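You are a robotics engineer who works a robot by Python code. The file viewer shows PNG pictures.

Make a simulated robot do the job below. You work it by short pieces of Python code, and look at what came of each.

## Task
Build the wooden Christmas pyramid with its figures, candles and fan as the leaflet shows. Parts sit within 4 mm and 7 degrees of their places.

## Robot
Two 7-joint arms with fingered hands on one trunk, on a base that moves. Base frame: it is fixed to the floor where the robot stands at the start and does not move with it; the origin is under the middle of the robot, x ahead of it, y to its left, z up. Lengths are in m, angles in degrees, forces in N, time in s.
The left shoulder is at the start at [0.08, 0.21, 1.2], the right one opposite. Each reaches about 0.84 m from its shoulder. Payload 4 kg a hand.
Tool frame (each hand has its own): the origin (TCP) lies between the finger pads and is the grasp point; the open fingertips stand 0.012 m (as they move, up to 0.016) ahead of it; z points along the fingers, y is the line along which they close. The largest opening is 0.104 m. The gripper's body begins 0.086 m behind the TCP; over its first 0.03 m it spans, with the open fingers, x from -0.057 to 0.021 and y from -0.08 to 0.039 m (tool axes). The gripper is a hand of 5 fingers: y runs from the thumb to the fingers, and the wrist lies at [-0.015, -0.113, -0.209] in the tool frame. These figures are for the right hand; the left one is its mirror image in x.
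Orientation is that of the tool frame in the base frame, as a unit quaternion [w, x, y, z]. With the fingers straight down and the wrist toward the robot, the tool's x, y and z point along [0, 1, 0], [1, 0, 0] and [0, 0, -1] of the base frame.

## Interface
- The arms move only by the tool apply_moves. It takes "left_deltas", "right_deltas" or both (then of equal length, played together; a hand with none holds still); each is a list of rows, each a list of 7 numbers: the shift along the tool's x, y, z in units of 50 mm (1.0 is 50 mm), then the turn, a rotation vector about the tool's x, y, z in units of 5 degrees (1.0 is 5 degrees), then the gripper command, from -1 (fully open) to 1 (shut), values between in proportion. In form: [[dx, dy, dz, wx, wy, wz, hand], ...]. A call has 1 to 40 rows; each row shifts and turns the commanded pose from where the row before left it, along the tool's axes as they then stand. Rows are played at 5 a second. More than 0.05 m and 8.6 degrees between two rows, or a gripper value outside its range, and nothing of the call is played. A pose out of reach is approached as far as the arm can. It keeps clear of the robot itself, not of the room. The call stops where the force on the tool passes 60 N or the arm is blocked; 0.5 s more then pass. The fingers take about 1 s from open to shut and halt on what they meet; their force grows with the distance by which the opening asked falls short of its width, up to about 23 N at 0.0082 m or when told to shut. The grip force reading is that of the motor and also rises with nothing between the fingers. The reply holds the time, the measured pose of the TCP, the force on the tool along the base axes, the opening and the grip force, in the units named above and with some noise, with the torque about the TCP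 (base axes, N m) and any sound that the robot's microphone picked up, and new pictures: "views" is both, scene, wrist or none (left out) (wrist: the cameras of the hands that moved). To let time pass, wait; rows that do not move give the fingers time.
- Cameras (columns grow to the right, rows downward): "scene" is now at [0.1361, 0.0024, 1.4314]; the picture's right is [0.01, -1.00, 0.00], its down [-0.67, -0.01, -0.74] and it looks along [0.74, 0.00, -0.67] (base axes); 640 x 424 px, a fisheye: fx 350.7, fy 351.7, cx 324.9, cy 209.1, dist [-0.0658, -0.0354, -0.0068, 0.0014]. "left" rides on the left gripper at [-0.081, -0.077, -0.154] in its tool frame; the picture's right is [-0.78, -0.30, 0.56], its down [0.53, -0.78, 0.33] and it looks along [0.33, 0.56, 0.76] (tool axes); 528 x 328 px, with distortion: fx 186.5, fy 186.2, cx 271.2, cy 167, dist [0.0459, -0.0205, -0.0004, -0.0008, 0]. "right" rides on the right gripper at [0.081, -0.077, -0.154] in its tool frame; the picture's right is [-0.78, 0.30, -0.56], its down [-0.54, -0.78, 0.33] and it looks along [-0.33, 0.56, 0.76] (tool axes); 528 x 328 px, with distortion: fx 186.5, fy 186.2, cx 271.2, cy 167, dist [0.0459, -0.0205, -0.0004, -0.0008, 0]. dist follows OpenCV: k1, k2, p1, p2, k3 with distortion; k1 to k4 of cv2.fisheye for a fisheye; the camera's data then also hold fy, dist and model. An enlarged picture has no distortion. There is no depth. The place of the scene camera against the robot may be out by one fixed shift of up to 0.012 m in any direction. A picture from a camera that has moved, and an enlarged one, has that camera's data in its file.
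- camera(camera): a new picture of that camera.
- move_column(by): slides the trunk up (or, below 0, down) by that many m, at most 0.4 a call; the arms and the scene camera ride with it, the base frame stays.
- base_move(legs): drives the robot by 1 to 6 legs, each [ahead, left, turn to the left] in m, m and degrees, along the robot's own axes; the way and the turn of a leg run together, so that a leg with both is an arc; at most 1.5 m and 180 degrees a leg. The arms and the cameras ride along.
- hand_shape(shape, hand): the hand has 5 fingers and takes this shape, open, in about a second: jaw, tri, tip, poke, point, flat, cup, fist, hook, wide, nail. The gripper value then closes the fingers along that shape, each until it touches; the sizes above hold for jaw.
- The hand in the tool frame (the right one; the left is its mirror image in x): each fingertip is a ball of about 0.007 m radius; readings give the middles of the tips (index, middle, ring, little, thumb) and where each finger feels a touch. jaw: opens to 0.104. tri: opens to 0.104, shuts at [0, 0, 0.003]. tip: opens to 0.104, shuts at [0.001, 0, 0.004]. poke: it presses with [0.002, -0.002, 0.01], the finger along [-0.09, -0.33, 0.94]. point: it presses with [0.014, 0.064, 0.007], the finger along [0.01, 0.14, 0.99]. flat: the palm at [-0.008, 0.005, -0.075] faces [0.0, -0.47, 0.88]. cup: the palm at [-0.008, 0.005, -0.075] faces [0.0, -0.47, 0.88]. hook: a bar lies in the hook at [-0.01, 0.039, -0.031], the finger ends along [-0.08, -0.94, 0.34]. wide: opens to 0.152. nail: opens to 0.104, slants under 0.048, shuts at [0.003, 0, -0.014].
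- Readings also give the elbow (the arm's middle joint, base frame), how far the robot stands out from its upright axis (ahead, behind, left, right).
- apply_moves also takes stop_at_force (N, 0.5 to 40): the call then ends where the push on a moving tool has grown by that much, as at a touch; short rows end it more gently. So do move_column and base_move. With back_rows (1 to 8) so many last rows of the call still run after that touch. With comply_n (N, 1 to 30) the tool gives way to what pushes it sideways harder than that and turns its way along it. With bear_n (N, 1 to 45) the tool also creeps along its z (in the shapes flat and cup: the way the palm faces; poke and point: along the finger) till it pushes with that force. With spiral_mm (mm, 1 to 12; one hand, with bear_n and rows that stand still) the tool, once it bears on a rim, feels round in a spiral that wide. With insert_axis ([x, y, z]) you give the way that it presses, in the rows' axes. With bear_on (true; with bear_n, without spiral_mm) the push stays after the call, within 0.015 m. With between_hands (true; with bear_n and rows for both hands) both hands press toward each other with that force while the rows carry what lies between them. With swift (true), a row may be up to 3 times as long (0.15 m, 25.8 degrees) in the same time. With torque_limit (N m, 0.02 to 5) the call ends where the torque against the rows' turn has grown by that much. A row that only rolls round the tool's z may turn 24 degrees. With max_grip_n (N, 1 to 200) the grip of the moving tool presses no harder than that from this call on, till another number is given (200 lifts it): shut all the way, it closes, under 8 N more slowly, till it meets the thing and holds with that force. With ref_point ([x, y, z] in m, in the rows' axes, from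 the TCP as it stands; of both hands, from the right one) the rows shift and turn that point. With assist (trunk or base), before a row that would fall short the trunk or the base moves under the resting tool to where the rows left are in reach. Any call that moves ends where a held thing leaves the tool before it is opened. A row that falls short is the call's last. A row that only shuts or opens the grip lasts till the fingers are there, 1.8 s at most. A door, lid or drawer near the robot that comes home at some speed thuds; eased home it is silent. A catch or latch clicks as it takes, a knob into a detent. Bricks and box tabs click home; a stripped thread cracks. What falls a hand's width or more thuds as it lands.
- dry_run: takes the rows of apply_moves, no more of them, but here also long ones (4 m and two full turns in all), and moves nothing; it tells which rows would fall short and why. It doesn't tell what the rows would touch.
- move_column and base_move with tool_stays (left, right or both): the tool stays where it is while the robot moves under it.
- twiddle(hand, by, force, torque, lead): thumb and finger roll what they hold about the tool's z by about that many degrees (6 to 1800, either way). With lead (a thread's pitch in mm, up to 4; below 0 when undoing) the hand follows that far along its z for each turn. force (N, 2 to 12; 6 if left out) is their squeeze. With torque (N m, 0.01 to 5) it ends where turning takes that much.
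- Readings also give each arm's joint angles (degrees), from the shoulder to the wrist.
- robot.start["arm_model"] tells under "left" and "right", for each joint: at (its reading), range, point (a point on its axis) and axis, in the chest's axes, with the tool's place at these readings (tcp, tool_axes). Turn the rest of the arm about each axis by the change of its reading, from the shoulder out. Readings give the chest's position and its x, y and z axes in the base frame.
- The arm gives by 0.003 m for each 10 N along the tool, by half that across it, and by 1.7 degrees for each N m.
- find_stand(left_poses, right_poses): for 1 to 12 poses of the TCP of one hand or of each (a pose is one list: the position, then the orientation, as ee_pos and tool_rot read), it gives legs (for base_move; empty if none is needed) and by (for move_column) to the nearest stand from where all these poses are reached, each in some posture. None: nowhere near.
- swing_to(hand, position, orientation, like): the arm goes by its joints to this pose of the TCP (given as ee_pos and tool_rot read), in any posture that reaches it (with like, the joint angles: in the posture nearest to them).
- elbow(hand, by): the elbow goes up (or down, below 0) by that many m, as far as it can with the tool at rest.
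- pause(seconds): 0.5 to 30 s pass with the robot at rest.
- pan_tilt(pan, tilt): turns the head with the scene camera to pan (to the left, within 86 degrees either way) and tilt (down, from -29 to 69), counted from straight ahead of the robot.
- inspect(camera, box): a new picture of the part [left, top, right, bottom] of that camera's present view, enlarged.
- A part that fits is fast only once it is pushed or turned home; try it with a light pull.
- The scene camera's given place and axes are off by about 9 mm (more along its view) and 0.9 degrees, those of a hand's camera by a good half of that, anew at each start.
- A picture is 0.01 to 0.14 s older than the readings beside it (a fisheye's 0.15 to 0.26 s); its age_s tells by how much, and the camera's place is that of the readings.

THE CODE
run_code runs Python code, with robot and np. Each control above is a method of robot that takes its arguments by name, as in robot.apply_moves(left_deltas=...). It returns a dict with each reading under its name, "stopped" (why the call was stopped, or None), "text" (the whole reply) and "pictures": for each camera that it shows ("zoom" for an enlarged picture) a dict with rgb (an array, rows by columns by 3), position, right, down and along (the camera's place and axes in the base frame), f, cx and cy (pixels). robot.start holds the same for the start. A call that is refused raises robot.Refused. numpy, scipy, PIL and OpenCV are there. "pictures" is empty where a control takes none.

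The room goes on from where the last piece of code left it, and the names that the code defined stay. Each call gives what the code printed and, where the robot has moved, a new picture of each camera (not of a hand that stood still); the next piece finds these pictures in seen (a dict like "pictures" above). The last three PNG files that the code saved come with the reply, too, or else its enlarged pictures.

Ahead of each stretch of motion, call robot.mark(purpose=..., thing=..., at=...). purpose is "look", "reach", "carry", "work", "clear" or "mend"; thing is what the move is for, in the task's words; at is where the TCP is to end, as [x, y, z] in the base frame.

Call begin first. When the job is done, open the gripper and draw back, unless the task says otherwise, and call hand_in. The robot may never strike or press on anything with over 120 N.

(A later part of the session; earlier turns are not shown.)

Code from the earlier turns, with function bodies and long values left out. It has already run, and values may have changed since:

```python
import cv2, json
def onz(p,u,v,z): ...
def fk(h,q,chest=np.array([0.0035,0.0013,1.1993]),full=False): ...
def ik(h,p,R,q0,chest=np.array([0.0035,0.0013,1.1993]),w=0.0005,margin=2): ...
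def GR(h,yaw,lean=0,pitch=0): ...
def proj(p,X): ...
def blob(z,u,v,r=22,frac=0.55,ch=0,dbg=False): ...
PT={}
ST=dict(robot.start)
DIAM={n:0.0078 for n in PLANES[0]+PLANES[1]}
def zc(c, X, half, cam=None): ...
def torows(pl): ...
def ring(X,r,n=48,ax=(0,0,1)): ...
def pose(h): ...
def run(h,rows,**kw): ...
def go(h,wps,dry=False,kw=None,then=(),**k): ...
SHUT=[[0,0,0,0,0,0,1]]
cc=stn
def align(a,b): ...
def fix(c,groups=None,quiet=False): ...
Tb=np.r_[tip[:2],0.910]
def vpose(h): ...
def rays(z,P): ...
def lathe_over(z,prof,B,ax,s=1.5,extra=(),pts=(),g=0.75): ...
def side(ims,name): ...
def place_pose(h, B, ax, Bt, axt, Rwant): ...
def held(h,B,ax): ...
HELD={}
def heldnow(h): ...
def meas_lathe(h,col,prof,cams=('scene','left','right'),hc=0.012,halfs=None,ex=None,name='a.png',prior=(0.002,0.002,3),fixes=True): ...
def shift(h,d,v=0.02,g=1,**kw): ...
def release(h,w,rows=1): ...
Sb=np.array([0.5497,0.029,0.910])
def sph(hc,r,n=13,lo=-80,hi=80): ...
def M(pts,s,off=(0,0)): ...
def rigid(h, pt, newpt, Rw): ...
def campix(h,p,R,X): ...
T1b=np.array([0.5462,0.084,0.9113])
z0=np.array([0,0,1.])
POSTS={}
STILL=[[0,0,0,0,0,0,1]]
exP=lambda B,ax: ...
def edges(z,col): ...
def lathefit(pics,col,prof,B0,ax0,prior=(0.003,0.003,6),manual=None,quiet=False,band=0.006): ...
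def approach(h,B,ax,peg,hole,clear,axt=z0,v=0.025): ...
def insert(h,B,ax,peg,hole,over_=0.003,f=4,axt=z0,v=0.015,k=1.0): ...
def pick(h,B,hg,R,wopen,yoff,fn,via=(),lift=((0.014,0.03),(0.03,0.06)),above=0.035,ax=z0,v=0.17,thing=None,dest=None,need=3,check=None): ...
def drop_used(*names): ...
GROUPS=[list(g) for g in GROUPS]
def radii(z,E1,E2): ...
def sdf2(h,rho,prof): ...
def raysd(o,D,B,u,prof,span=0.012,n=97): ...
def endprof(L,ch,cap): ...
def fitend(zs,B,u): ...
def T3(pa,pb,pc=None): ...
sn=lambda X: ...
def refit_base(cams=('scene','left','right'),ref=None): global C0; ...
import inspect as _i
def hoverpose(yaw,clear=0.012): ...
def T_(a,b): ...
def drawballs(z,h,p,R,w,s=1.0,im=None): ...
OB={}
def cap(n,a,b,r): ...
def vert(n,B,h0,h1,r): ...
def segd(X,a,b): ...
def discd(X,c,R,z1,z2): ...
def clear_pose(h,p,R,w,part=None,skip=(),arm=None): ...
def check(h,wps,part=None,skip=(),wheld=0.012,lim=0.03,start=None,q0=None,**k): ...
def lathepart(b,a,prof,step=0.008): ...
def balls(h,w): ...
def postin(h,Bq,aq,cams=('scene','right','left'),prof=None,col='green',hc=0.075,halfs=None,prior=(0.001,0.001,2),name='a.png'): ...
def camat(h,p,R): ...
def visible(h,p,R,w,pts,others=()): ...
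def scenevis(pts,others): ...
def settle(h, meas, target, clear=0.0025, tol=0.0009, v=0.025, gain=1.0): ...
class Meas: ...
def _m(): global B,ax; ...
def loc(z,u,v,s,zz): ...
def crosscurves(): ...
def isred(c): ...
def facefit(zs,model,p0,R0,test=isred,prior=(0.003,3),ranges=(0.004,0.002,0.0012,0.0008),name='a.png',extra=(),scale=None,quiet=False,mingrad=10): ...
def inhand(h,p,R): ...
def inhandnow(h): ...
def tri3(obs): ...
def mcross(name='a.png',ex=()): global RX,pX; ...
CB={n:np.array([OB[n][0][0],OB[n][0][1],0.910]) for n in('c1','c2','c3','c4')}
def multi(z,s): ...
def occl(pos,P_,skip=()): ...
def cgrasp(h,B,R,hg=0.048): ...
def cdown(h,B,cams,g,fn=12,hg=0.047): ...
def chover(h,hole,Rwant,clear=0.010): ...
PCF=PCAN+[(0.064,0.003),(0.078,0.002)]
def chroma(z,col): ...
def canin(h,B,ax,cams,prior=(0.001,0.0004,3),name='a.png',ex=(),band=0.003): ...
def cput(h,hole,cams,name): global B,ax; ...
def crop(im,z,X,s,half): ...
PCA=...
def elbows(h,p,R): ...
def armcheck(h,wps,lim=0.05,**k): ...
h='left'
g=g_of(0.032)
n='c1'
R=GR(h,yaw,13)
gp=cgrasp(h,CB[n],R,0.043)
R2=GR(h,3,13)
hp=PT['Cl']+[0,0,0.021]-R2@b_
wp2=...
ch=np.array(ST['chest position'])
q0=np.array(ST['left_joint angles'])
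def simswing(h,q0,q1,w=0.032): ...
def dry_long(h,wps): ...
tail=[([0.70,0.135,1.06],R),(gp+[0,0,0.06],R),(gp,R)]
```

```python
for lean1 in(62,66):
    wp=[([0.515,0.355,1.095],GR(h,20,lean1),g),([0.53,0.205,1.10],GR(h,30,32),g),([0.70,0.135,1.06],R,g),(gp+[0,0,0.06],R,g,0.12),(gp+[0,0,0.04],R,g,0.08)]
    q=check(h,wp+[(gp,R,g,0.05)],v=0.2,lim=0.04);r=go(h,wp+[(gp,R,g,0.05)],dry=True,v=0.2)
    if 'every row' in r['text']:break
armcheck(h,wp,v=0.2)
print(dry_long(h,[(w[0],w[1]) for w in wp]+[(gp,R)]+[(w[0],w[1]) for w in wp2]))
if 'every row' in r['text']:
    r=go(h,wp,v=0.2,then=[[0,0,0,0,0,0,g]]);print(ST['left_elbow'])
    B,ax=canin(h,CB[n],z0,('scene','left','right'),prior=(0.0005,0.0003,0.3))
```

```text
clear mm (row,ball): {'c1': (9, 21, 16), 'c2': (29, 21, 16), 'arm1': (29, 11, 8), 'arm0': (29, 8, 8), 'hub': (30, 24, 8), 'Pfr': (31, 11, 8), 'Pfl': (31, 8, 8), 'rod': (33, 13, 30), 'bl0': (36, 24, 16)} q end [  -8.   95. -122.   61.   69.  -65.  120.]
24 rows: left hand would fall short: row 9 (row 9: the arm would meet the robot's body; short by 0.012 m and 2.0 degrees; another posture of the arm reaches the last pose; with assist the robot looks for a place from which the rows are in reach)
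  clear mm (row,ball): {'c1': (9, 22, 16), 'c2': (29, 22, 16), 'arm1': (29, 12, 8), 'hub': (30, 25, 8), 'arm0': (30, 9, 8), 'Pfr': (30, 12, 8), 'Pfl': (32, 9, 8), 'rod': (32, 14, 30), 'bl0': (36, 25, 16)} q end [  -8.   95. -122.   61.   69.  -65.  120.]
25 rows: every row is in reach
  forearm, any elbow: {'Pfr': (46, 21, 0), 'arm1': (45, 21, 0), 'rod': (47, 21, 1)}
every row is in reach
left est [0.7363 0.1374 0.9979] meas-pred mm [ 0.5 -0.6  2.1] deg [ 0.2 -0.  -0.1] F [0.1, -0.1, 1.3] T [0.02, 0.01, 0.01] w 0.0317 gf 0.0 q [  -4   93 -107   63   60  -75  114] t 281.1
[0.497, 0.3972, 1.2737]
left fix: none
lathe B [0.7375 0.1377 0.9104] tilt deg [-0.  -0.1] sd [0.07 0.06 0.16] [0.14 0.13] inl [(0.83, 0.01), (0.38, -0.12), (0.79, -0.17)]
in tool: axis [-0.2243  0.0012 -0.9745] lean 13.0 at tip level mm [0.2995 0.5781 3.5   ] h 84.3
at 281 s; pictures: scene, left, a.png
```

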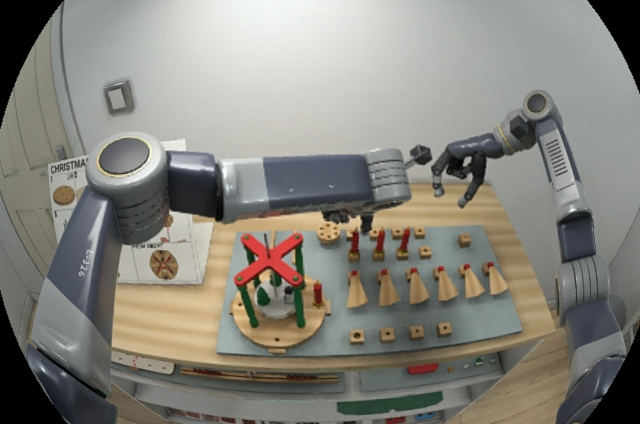

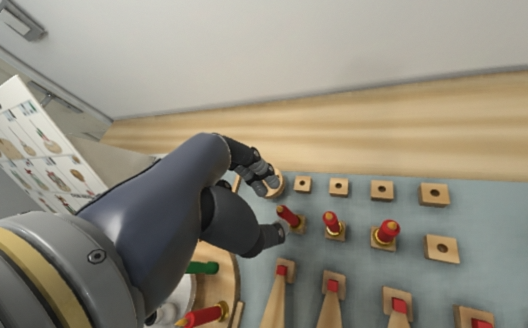

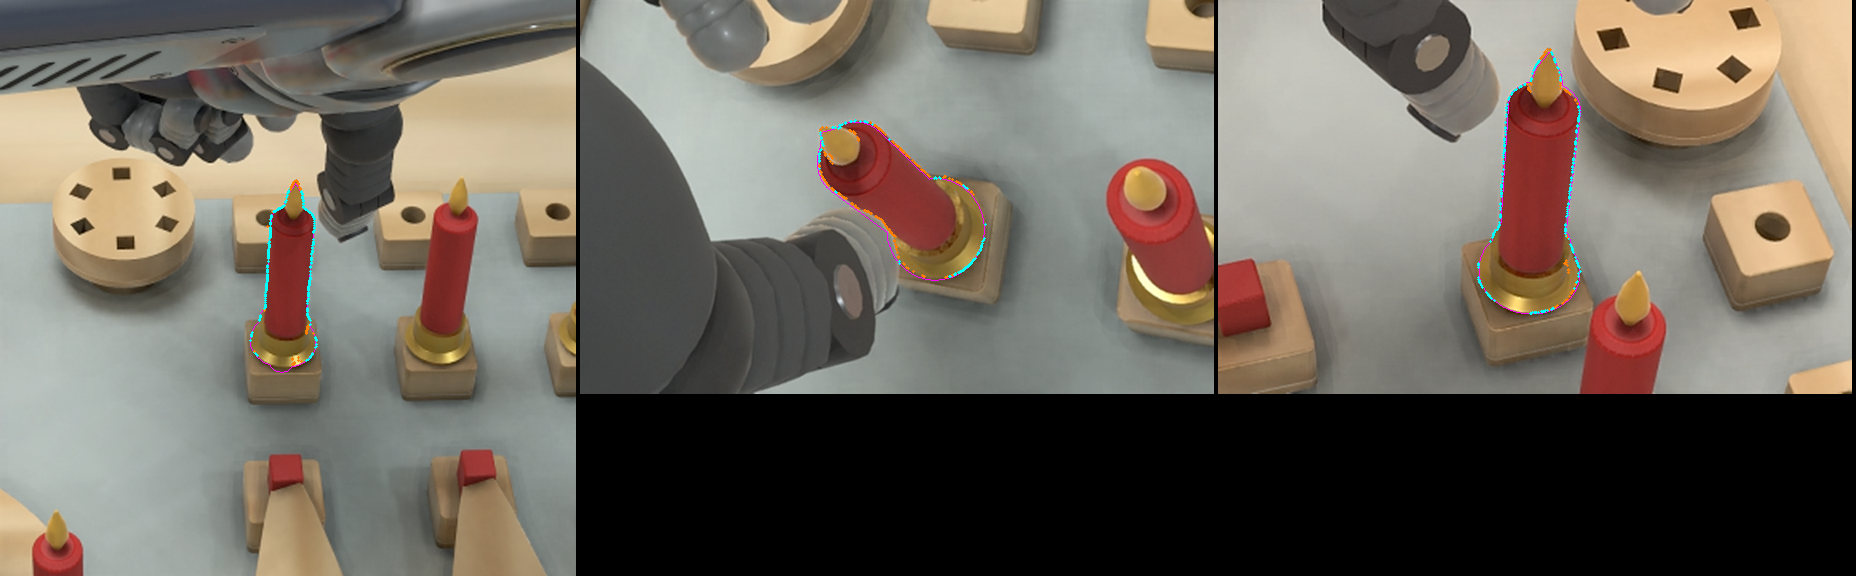

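```python
guess={'K1':POSTS['T1'][0],'K2':POSTS['T2'][0],'K3':POSTS['T3'][0],'K4':POSTS['T4'][0],'K5':CB['c4'],'G1':T1b,'G2':Sb,'G3':Tb,'G0':np.array([0.544,0.1385,0.910]),'KS':np.array([0.779,-0.120,0.93])}
def survey(nm,X,d0=0.0085,cams=('scene','right','left')):
    O=[]
    for c in cams:
        z=zc(c,X,14 if c=='scene' else 26)
        if z is None:continue
        zq=cc(z);dep=(X-zq['position'])@zq['along'];u,v=proj(zq,X)[0];rg=proj(zq,ring(X,d0/2,24));b=blob(z,u,v,int(np.abs(rg-[u,v]).max()*1.9+6),0.6)
        if b is None:continue
        dpx=2*np.sqrt(cv2.contourArea(rg.astype(np.float32))/np.pi);O.append((c,zq,b,d0*b[2]/dpx))
    print(nm,[(c,round(d*1e3,1),np.round((onz(zq,b[0],b[1],0.910))[:2],4).tolist()) for c,zq,b,d in O]);return O
SV={k:survey(k,np.r_[X[:2],0.910] if k!='KS' else X,0.012 if k=='G0' else 0.0085,('scene','right')) for k,X in guess.items()}
```

```text
K1 [('right', np.float64(8.7), [0.7969, 0.1403])]
K2 [('scene', np.float64(8.5), [0.7991, 0.0887]), ('right', np.float64(8.8), [0.7993, 0.0884])]
K3 [('scene', np.float64(8.7), [0.8016, 0.0369])]
K4 [('scene', np.float64(8.7), [0.8041, -0.0151]), ('right', np.float64(8.8), [0.8043, -0.0152])]
K5 [('scene', np.float64(8.7), [0.7445, -0.018]), ('right', np.float64(8.8), [0.7445, -0.018])]
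G1 [('scene', np.float64(6.8), [0.547, 0.0832]), ('right', np.float64(6.8), [0.5468, 0.0832])]
G2 [('scene', np.float64(6.8), [0.5496, 0.0282]), ('right', np.float64(6.9), [0.5494, 0.0284])]
G3 [('scene', np.float64(6.8), [0.5523, -0.0267]), ('right', np.float64(6.8), [0.5521, -0.0264])]
G0 [('scene', np.float64(12.7), [0.5443, 0.1383]), ('right', np.float64(12.7), [0.5442, 0.1382])]
KS [('right', np.float64(4.6), [0.7784, -0.1213])]
at 281 s; pictures: 3185_zoom.png, 3187_zoom.png, 3189_zoom.png
```

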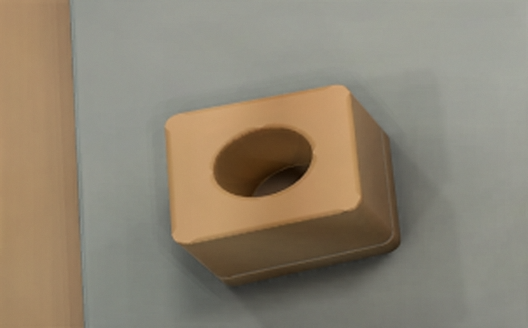

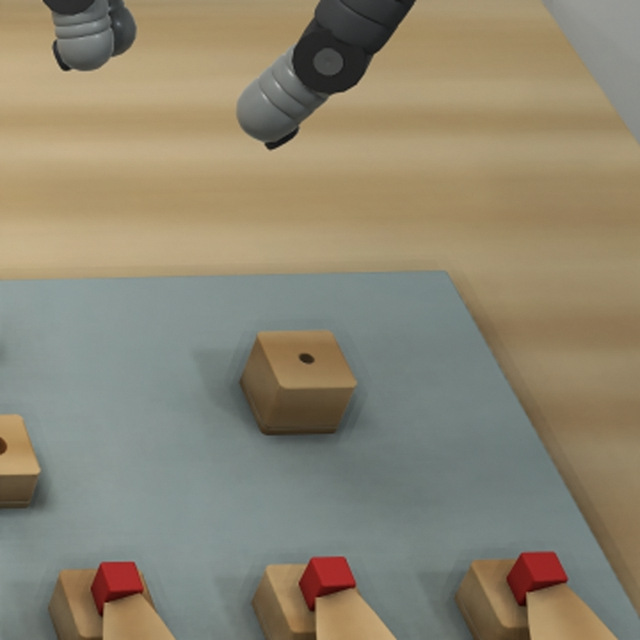

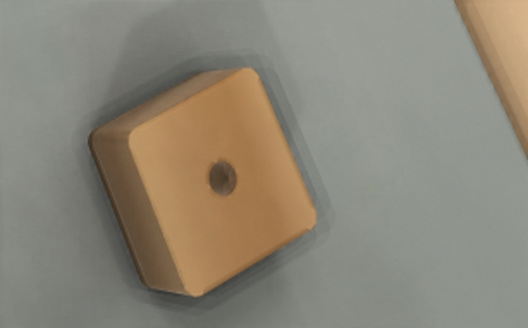

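```python
for k,O in SV.items():
    if k=='KS':continue
    PT[k]=np.mean([onz(zq,b[0],b[1],0.910) for c,zq,b,d in O],0);DIAM[k]=float(np.mean([o[3] for o in O]))
GROUPS+= [['K1','K2'],['K3','K4','K5'],['G0','G1'],['G2','G3']];print(GROUPS)
fix('left')
def cdown(h,B,cams,g,fn=15,hg=0.043):
    pv,Rv=vpose(h);p0,Rn=pose(h);d=cgrasp(h,B,Rv,hg)-pv
    r=go(h,[(p0+[d[0],d[1],d[2]*0.5],None,g,0.06),(p0+d,None,g,0.05)],blend=0.005,then=[[0,0,0,0,0,0,g]])
    B,ax=canin(h,B,z0,cams,prior=(0.0005,0.0002,0.3));b_,a_=HELD[h];t=(0.0035-b_[2])/a_[2];e=b_+a_*t
    if abs(e[0])<0.0018 and abs(e[1]-0.001)<0.002:
        r=run(h,SHUT,max_grip_n=fn);fix(h,quiet=True);held(h,B,ax);return True
    print('NOT CLOSED');return False
def clift(h,hole,cams):
    t=ST.get(h+'_touch')
    if not t or sum(x is not None for x in t)<3:print('NOT LIFTED');return None
    robot.mark(purpose='carry',thing='candle',at=[float(x) for x in hole+[0,0,0.046]])
    p0,Rn=pose(h);r=go(h,[(p0+[0,0,0.017],None,1,0.03)],blend=0,then=STILL)
    return canin(h,*heldnow(h),cams,prior=(0.002,0.001,6),band=0.005)
hole=PT['Cl'];cams=('scene','left','right')
if cdown(h,CB[n],cams,g):
    OB.pop(n);B,ax=clift(h,hole,cams)
```

```text
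[['Cb'], ['Cf'], ['Cl'], ['Hb', 'Hbr', 'Hfr', 'Hf', 'Hfl', 'Hbl'], ['K1', 'K2'], ['K3', 'K4', 'K5'], ['G0', 'G1'], ['G2', 'G3']]
left fix n 4 before px 1.9 after 0.24 max 0.6
left est [0.7356 0.1377 0.9562] meas-pred mm [-1.4  0.8 -0.2] deg [0.1 0.1 0. ] F [0.0, 0.1, -0.6] T [-0.05, 0.01, 0.01] w 0.0317 gf 0.0 q [  -4   88 -108   61   56  -72  116] t 282.5
lathe B [0.7373 0.1375 0.9102] tilt deg [-0.1  0.1] sd [0.07 0.07 0.15] [0.14 0.16] inl [(0.76, -0.12), (0.57, -0.07), (0.74, -0.12)]
in tool: axis [-0.2182  0.0016 -0.9759] lean 12.6 at tip level mm [-1.3048  1.4567  3.5   ] h 42.4
  >> left_mean force: [-0.03, -0.1, 0.0]
  >> right_mean force: [-0.1, 0.11, 0.03]
left est [0.7353 0.1382 0.9561] meas-pred mm [-0.7  1.2 -0.2] deg [0.1 0.  0. ] F [0.4, 1.3, 0.8] T [0.06, -0.02, -0.04] w 0.0065 gf 15.2 q [  -4   88 -108   61   56  -73  116] t 284.0
  touch [[-0.0067, 0.0066, 0.003], [0.0036, 0.0066, 0.0096], None, None, [-0.0026, -0.0048, 0.0035]] tips [[-0.008, 0.0117, 0.0033], [0.0077, 0.008, 0.0039], [0.0007, -0.011, 0.0027]]
left est [0.7353 0.1384 0.9731] meas-pred mm [-0.   0.5 -0. ] deg [ 0. -0.  0.] F [-0.2, 0.3, -0.2] T [0.02, 0.02, 0.0] w 0.0034 gf 10.7 q [  -4   89 -108   62   57  -74  116] t 285.4
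  touch [[-0.0065, 0.0096, 0.0039], [0.0049, 0.0026, 0.0045], None, None, [-0.0005, -0.0027, 0.0031]] tips [[-0.0097, 0.0125, 0.0046], [0.0093, 0.0018, 0.002], [0.0005, -0.0073, 0.0017]]
lathe B [0.7384 0.1353 0.927 ] tilt deg [1.3 4.2] sd [0.09 0.13 0.22] [0.16 0.26] inl [(0.43, -0.21), (0.7, -0.08), (0.65, -0.03)]
in tool: axis [-0.1741  0.0631 -0.9827] lean 10.0 at tip level mm [-2.0363  3.2023  3.5   ] h 43.1
at 285 s; pictures: scene, left, a.png
```

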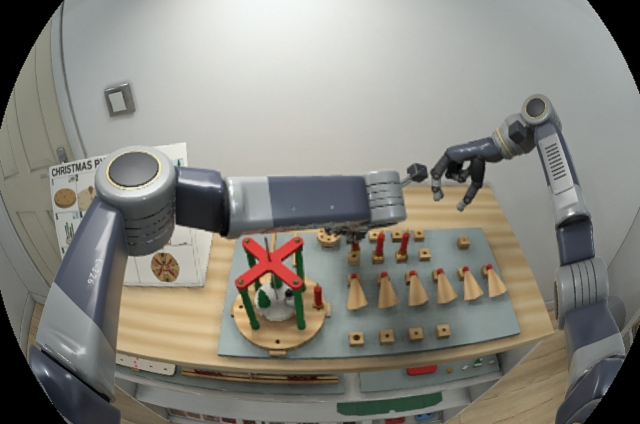

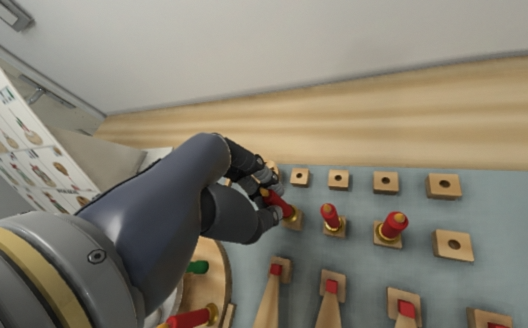

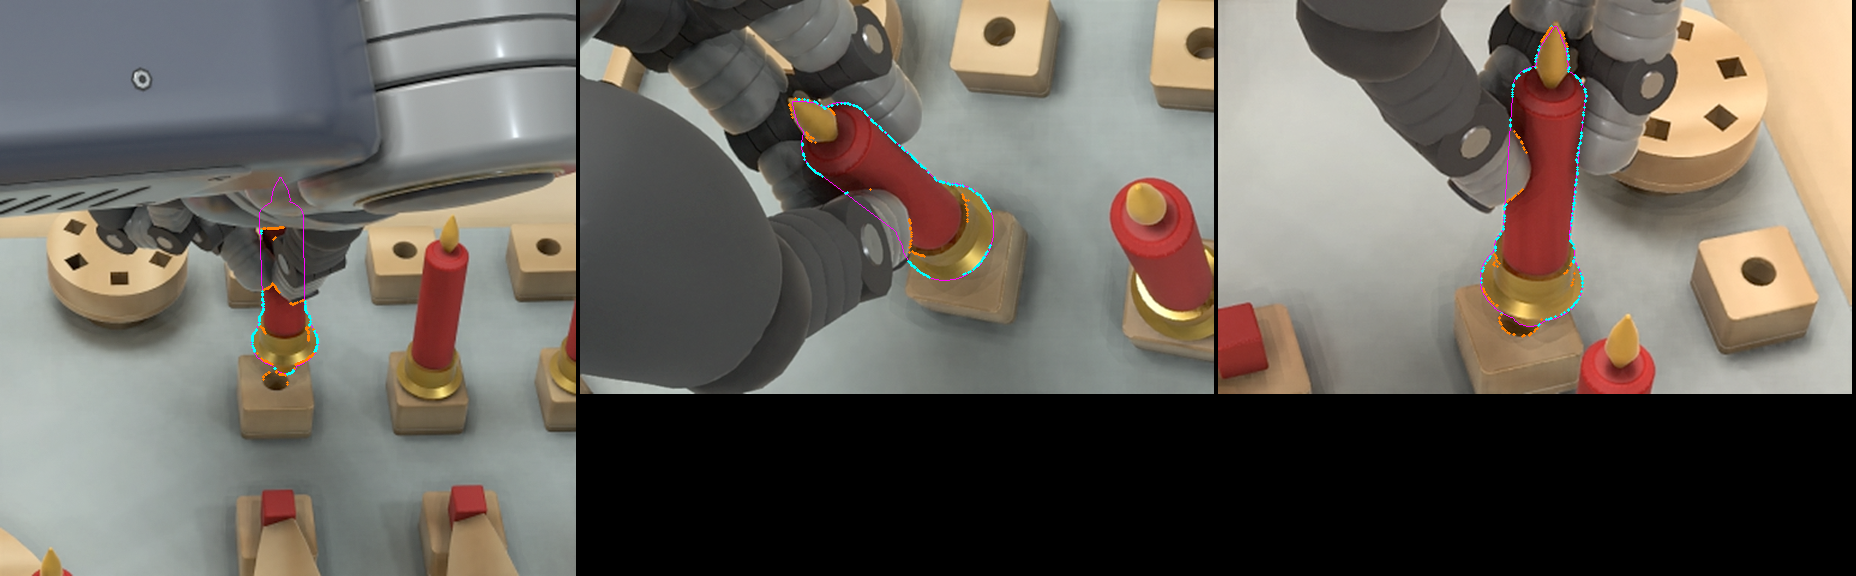

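```python
hp,R2=chover(h,hole,GR(h,3,13));p0,Rn=pose(h)
wp=[(p0+[0,0.005,0.05],None,1,0.12),([0.745,0.23,1.05],GR(h,21,13),1),([0.69,0.375,1.06],GR(h,0,13),1),(hp+[0.008,0.03,0.04],R2,1),(hp+[0,0.003,0.012],R2,1,0.1),(hp,R2,1,0.05)]
check(h,wp,part=lathepart(*HELD[h],PCF,0.006),v=0.18,lim=0.03);armcheck(h,wp,v=0.18);r=go(h,wp,dry=True,v=0.18);assert 'every row' in r['text']
r=go(h,wp,v=0.18,then=STILL)
B,ax=canin(h,*heldnow(h),cams,prior=(0.002,0.0006,5),ex=[ring(hole,0.00425)],band=0.004);print('tip-hole',(B-0.011*ax-hole)*1e3)
```

```text
clear mm (row,ball): {'base': (9, 16, 44), 'Pbl': (16, 16, 4), 'arm1': (21, 15, 5), 'Pfl': (21, 16, 20), 'arm0': (21, 16, 21), 'platter': (21, 16, 46), 'leaflet': (22, 10, 31), 'mat': (25, 16, 44)} q end [  59.   88. -110.  116.   39.  -51.   85.]
  forearm, any elbow: {'Pfr': (43, 1, 0), 'arm1': (41, 1, 0), 'rod': (46, 1, 1), 'arm0': (49, 1, 1)}
16 rows: every row is in reach
left est [0.599  0.3584 0.9757] meas-pred mm [ 1.2  0.5 -2.1] deg [-0.1  0.   0.1] F [-0.7, -0.1, 0.1] T [0.04, 0.01, 0.02] w 0.003 gf 10.0 q [  60   89 -107  117   42  -52   83] t 289.5
  touch [[-0.0075, 0.0093, 0.0036], [0.0043, 0.0039, 0.0042], None, None, [-0.0014, -0.0029, 0.0025]] tips [[-0.0097, 0.0133, 0.0038], [0.0092, 0.0024, 0.0027], [-0.0001, -0.0076, 0.0023]]
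lathe B [0.6026 0.3542 0.9298] tilt deg [1.1 2.1] sd [0.08 0.11 0.19] [0.19 0.21] inl [(0.24, -0.11), (0.44, 0.01), (0.62, -0.11)]
in tool: axis [-0.1406  0.0852 -0.9864] lean 8.1 at tip level mm [-2.5462  3.1782  3.5   ] h 42.9
tip-hole [ 0.7174 -1.8301  8.5329]
at 290 s; pictures: scene, left, a.png
```

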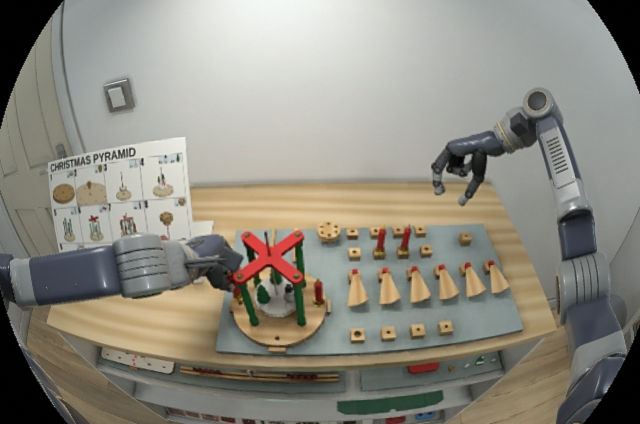

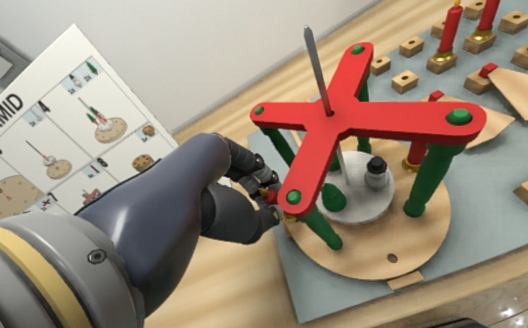

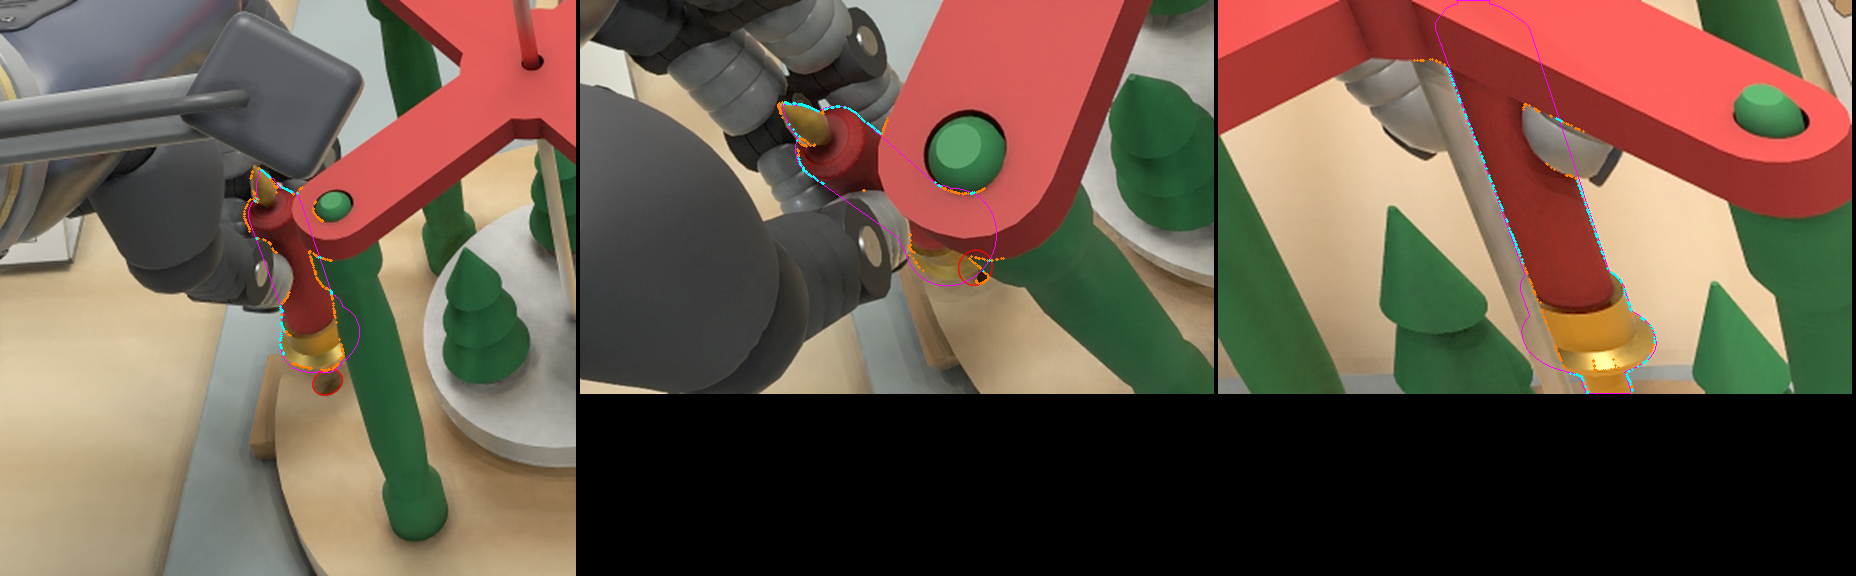

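```python
for c in cams:fix(c)
zs=[zc('scene',B+0.02*ax,20),zc('left',B+0.03*ax,60),zc('right',B+0.012*ax,26)]
for sel in([0,1,2],[0,2]):
    Bq,aq=lathefit([zs[i] for i in sel],'candle',PCA,B,ax,prior=(0.002,0.001,4),band=0.003);print(sel,'tip-hole',(Bq-0.011*aq-hole)*1e3)
ex=[ring(hole,0.00425)]
side([crop(lathe_over(zs[0],PCA,Bq,aq,2.6,ex),zs[0],Bq+0.025*aq,2.6,380),lathe_over(zs[2],PCA,Bq,aq,2,ex)],'a.png')
```

```text
scene fix n 17 before px 0.9 after 0.38 max 0.9
left fix n 5 before px 2.6 after 0.16 max 0.4
right fix n 16 before px 1.7 after 0.2 max 0.5
lathe B [0.6026 0.354  0.9298] tilt deg [1.1 2.4] sd [0.09 0.12 0.17] [0.2  0.21] inl [(0.23, -0.04), (0.44, 0.03), (0.68, -0.13)]
[0, 1, 2] tip-hole [ 0.7331 -2.0985  8.5833]
lathe B [0.6027 0.3538 0.9301] tilt deg [1.  3.4] sd [0.1  0.13 0.19] [0.24 0.26] inl [(0.32, 0.06), (0.63, -0.14)]
[0, 2] tip-hole [ 0.824  -2.4229  8.8117]
at 290 s; pictures: a.png
```

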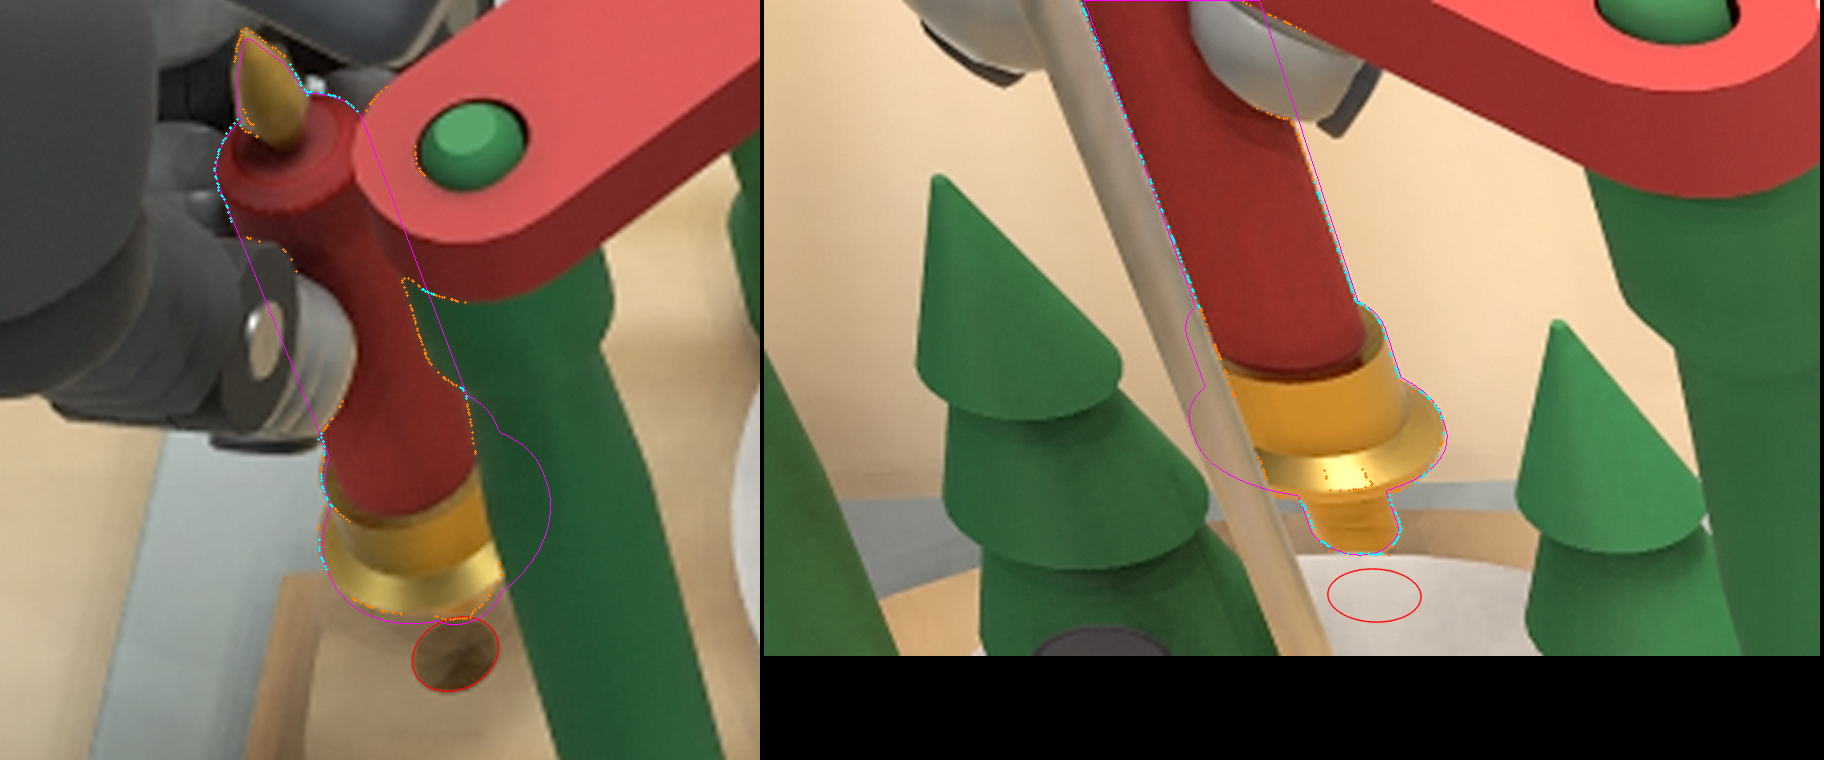

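```python
B,ax=Bq*0.5+B*0.5,(aq+ax)/np.linalg.norm(aq+ax);held(h,B,ax)
w=rigid(h,B-0.011*ax,hole+[0,0,0.0035],align(ax,ax+0.7*(z0-ax)));r=go(h,[(w[0],w[1],1,0.02)],blend=0,wv=8,then=STILL+STILL)
def cmeas(h,hole,zsf,prior=(0.002,0.0006,3),name='a.png'):
    global B,ax
    for c in('scene','left','right'):fix(c,quiet=True)
    B,ax=heldnow(h);zs=[z for z in zsf(B,ax) if z is not None]
    B,ax=lathefit(zs,'candle',PCA,B,ax,prior=prior,band=0.003);held(h,B,ax);e=B-0.011*ax-hole;print('tip-hole',e*1e3);ex=[ring(hole,0.00425)]
    side([crop(lathe_over(z,PCA,B,ax,2,ex),z,B+0.025*ax,2,280) if z['cam']=='scene' else lathe_over(z,PCA,B,ax,1.2,ex) for z in zs],name);return e
zsf=lambda B,ax:[zc('scene',B+0.02*ax,20),zc('left',B+0.03*ax,60),zc('right',B+0.02*ax,26)]
e=cmeas(h,hole,zsf)
```

```text
>> left_mean force: [-0.3, -0.16, 0.24]
  >> right_mean force: [0.32, 0.01, 0.15]
left est [0.5974 0.3583 0.9707] meas-pred mm [-0.3 -0.9  0.1] deg [-0.1  0.   0.1] F [-0.2, 0.2, -0.1] T [0.02, 0.0, 0.01] w 0.003 gf 10.6 q [  58   88 -108  118   39  -55   84] t 290.6
  touch [[-0.0084, 0.0081, 0.0041], [0.0041, 0.0042, 0.0034], None, None, [-0.0025, -0.0029, 0.0023]] tips [[-0.0097, 0.0133, 0.0038], [0.0092, 0.0024, 0.0027], [-0.0001, -0.0076, 0.0023]]
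lathe B [0.603  0.3538 0.9231] tilt deg [0.4 1.7] sd [0.09 0.1  0.21] [0.22 0.19] inl [(0.38, -0.05), (0.42, -0.06), (0.4, -0.12)]
tip-hole [ 1.191  -2.126   1.8199]
at 291 s; pictures: scene, left, a.png
```

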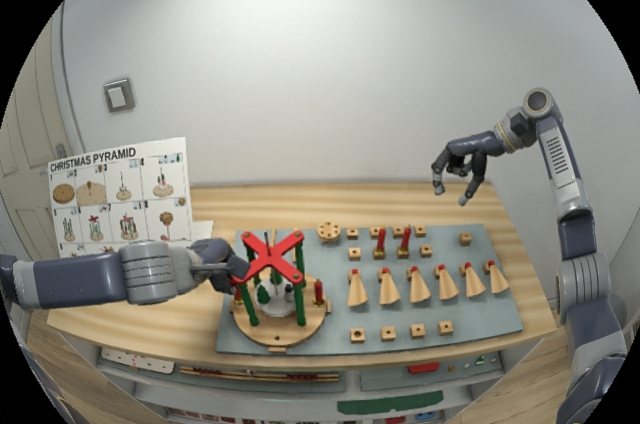

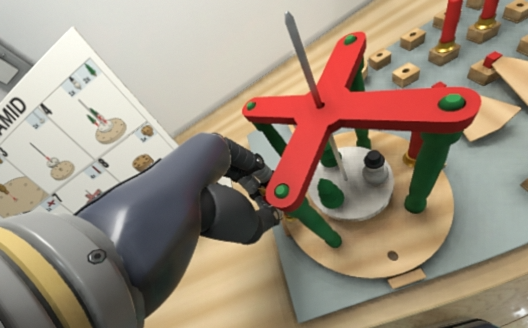

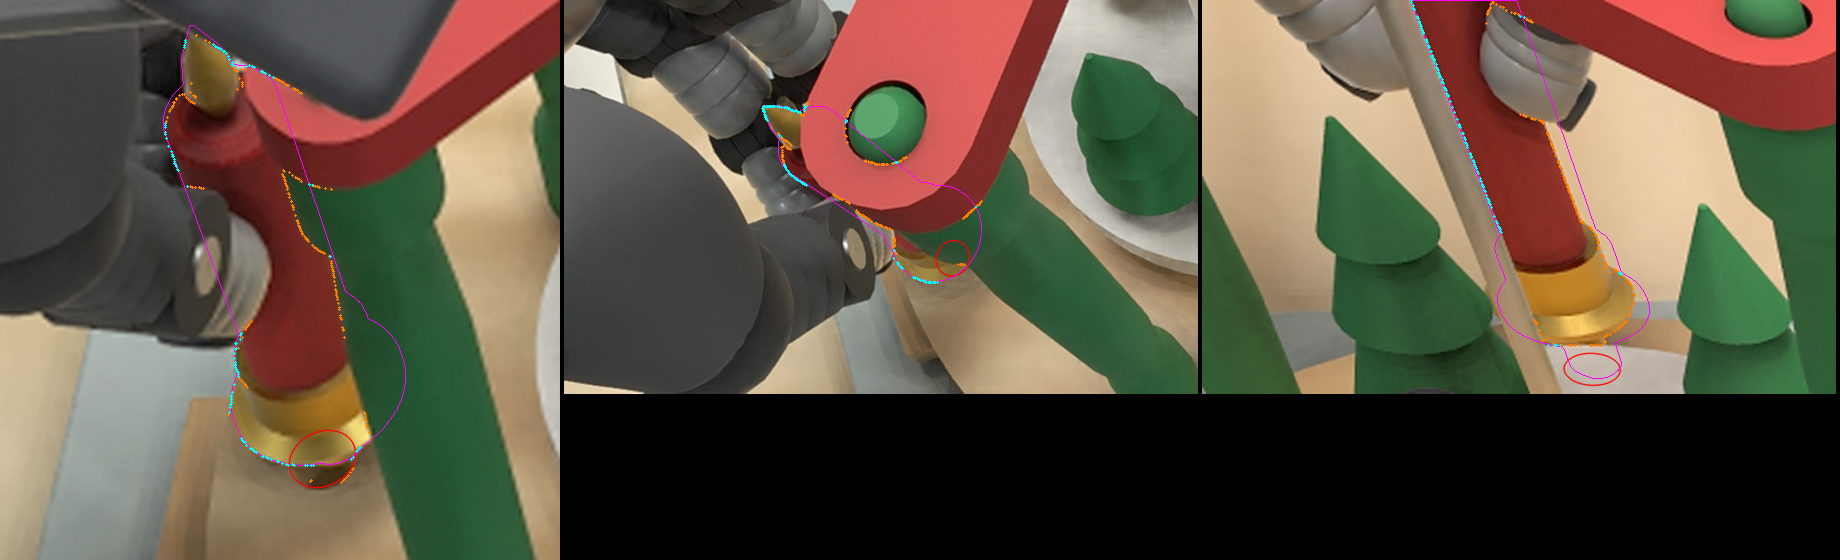

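```python
_edges=edges
MASK=['rod','Pbl','Pfl','Pbr','Pfr','arm0','arm1'];MASKREF=[None]
def edges(z,col):
    P=_edges(z,col)
    if MASKREF[0] is None or len(P)==0:return P
    o,D=rays(z,P);L=np.linalg.norm(MASKREF[0]-o);keep=np.ones(len(P),bool);ts=np.linspace(0.02,L-0.02,260)
    X=(o+D[:,None,:]/np.linalg.norm(D,axis=1)[:,None,None]*ts[None,:,None]).reshape(-1,3)
    for n_ in MASK:
        a,b,r_=OB[n_];keep&=(segd(X,a,b).reshape(len(P),-1).min(1)>r_+0.0007)
    return P[keep]
MASKREF[0]=B+0.03*ax
B=B+[-0.0018,0.0,0.0];held(h,B,ax)
e=cmeas(h,hole,zsf,prior=(0.003,0.001,4));e=cmeas(h,hole,zsf,prior=(0.003,0.001,4))
```

```text
lathe B [0.6013 0.3528 0.9253] tilt deg [0.1 1.6] sd [0.08 0.1  0.16] [0.18 0.16] inl [(0.57, -0.09), (0.72, -0.03), (0.75, -0.04)]
tip-hole [-0.454  -3.1531  4.0019]
lathe B [0.6013 0.3529 0.9253] tilt deg [0.  1.5] sd [0.08 0.1  0.16] [0.18 0.16] inl [(0.62, -0.06), (0.71, -0.0), (0.71, -0.01)]
tip-hole [-0.384  -3.0397  4.0352]
at 291 s; pictures: a.png
```

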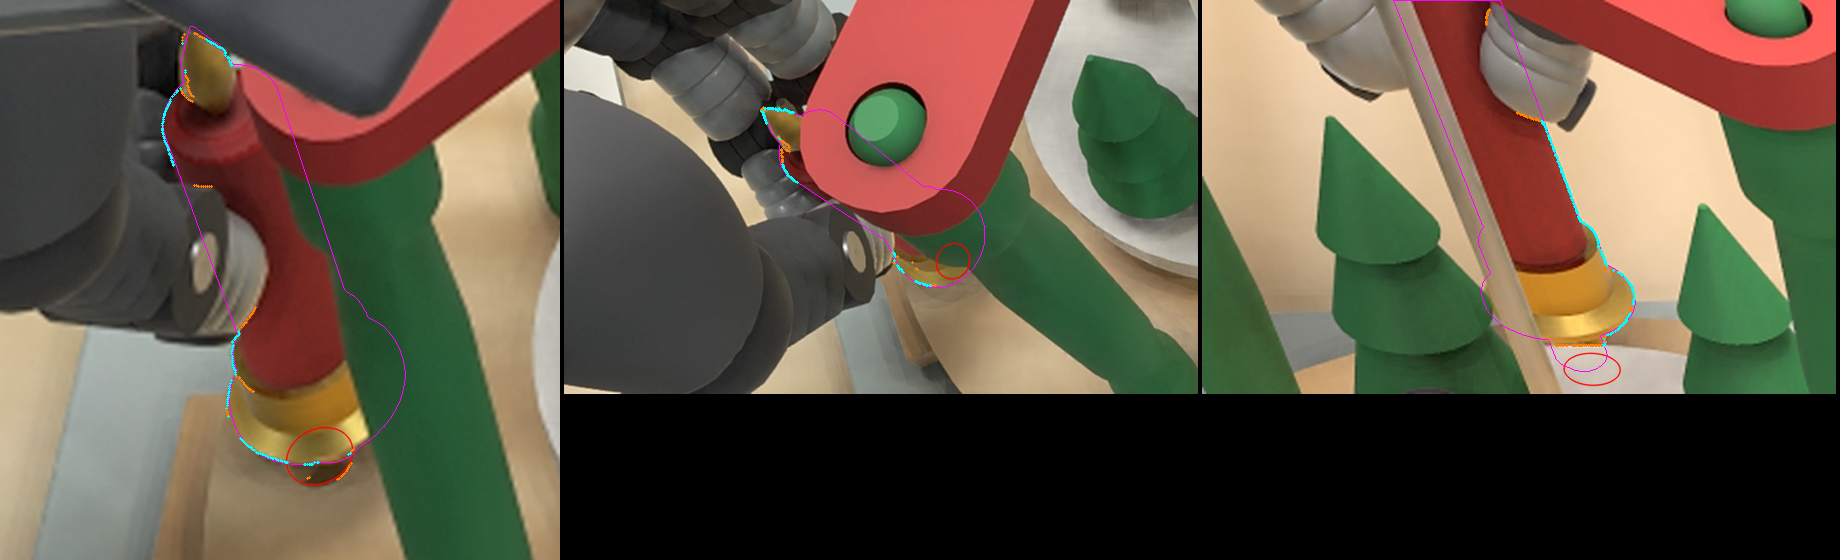

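```python
def cfinish(h,hole,zsf,e,name,tol=0.0009,f=4):
    for k in range(2):
        if np.linalg.norm(e[:2])<tol and e[2]<0.0045:break
        p0,_=pose(h);go(h,[(p0-np.r_[e[:2],max(e[2]-0.0025,0.0002)],None,1,0.015)],blend=0,then=STILL+STILL);e=cmeas(h,hole,zsf,name='b.png')
    if np.linalg.norm(e[:2])>0.0012:print('NOT INSERTED');return False
    p0,_=pose(h);c=np.r_[-e[:2]*0.8,0];s=np.r_[-ax[:2]*0.035,0]
    r=go(h,[(p0+c+[0,0,-0.001],None,1,0.008),(p0+c+[0,0,-e[2]-0.003],None,1,0.012),(p0+c+s+[0,0,-e[2]-0.0145],None,1,0.016)],blend=0,kw=dict(stop_at_force=f))
    print('went',(pose(h)[0]-p0)*1e3,'of',(e[2]+0.011)*1e3);drop_used(name)
    e=cmeas(h,hole,zsf,prior=(0.002,0.001,3));print('B-hole',(B-hole)*1e3);return B[2]-hole[2]<0.0015
ok=cfinish(h,hole,zsf,e,'Cl');print(ok)
```

```text
>> left_mean force: [0.02, 0.1, -0.45]
  >> right_mean force: [0.01, 0.06, 0.35]
left est [0.5978 0.3614 0.969 ] meas-pred mm [-0.   0.2 -0.4] deg [-0.1  0.1 -0. ] F [0.5, 0.4, 0.6] T [0.0, 0.03, 0.0] w 0.003 gf 10.5 q [  59   88 -108  117   39  -54   84] t 291.7
  touch [[-0.0075, 0.0092, 0.0034], [0.0036, 0.0035, 0.0029], None, None, [-0.0015, -0.0028, 0.003]] tips [[-0.0103, 0.0128, 0.0054], [0.0092, 0.0024, 0.0027], [-0.0015, -0.0078, 0.0021]]
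lathe B [0.6013 0.3566 0.9238] tilt deg [0.4 1. ] sd [0.09 0.1  0.16] [0.19 0.17] inl [(0.52, -0.1), (0.51, 0.09), (0.7, -0.03)]
tip-hole [-0.4483  0.7719  2.5417]
STOPPED: stopped in row 8 (left hand): the force on the tool changed by as much as was asked; the commanded pose now lies on the row's line, as far along as the tool got
left est [0.5974 0.3605 0.9558] meas-pred mm [-0.4  0.3  3.9] deg [-0.1  0.   0.1] F [-0.3, -0.1, 0.9] T [-0.02, 0.02, -0.03] w 0.0033 gf 14.6 q [  59   86 -110  117   36  -54   84] t 294.0
  touch [[-0.0081, 0.0108, 0.0042], [0.0026, 0.0044, 0.0011], None, None, [-0.0021, -0.0016, 0.003]] tips [[-0.0121, 0.0118, 0.0034], [0.009, 0.0035, 0.0017], [-0.001, -0.0072, 0.0015]]
went [ -0.3179  -0.9479 -13.1881] of 13.541718956753147
lathe B [0.6015 0.3557 0.9109] tilt deg [-0.1  1.1] sd [0.12 0.11 0.26] [0.36 0.22] inl [(0.66, 0.03), (0.71, -0.13), (0.63, -0.01)]
tip-hole [ -0.1463  -0.161  -10.3617]
B-hole [-0.1616  0.0406  0.6364]
True
at 294 s; pictures: scene, left, b.png, a.png
```

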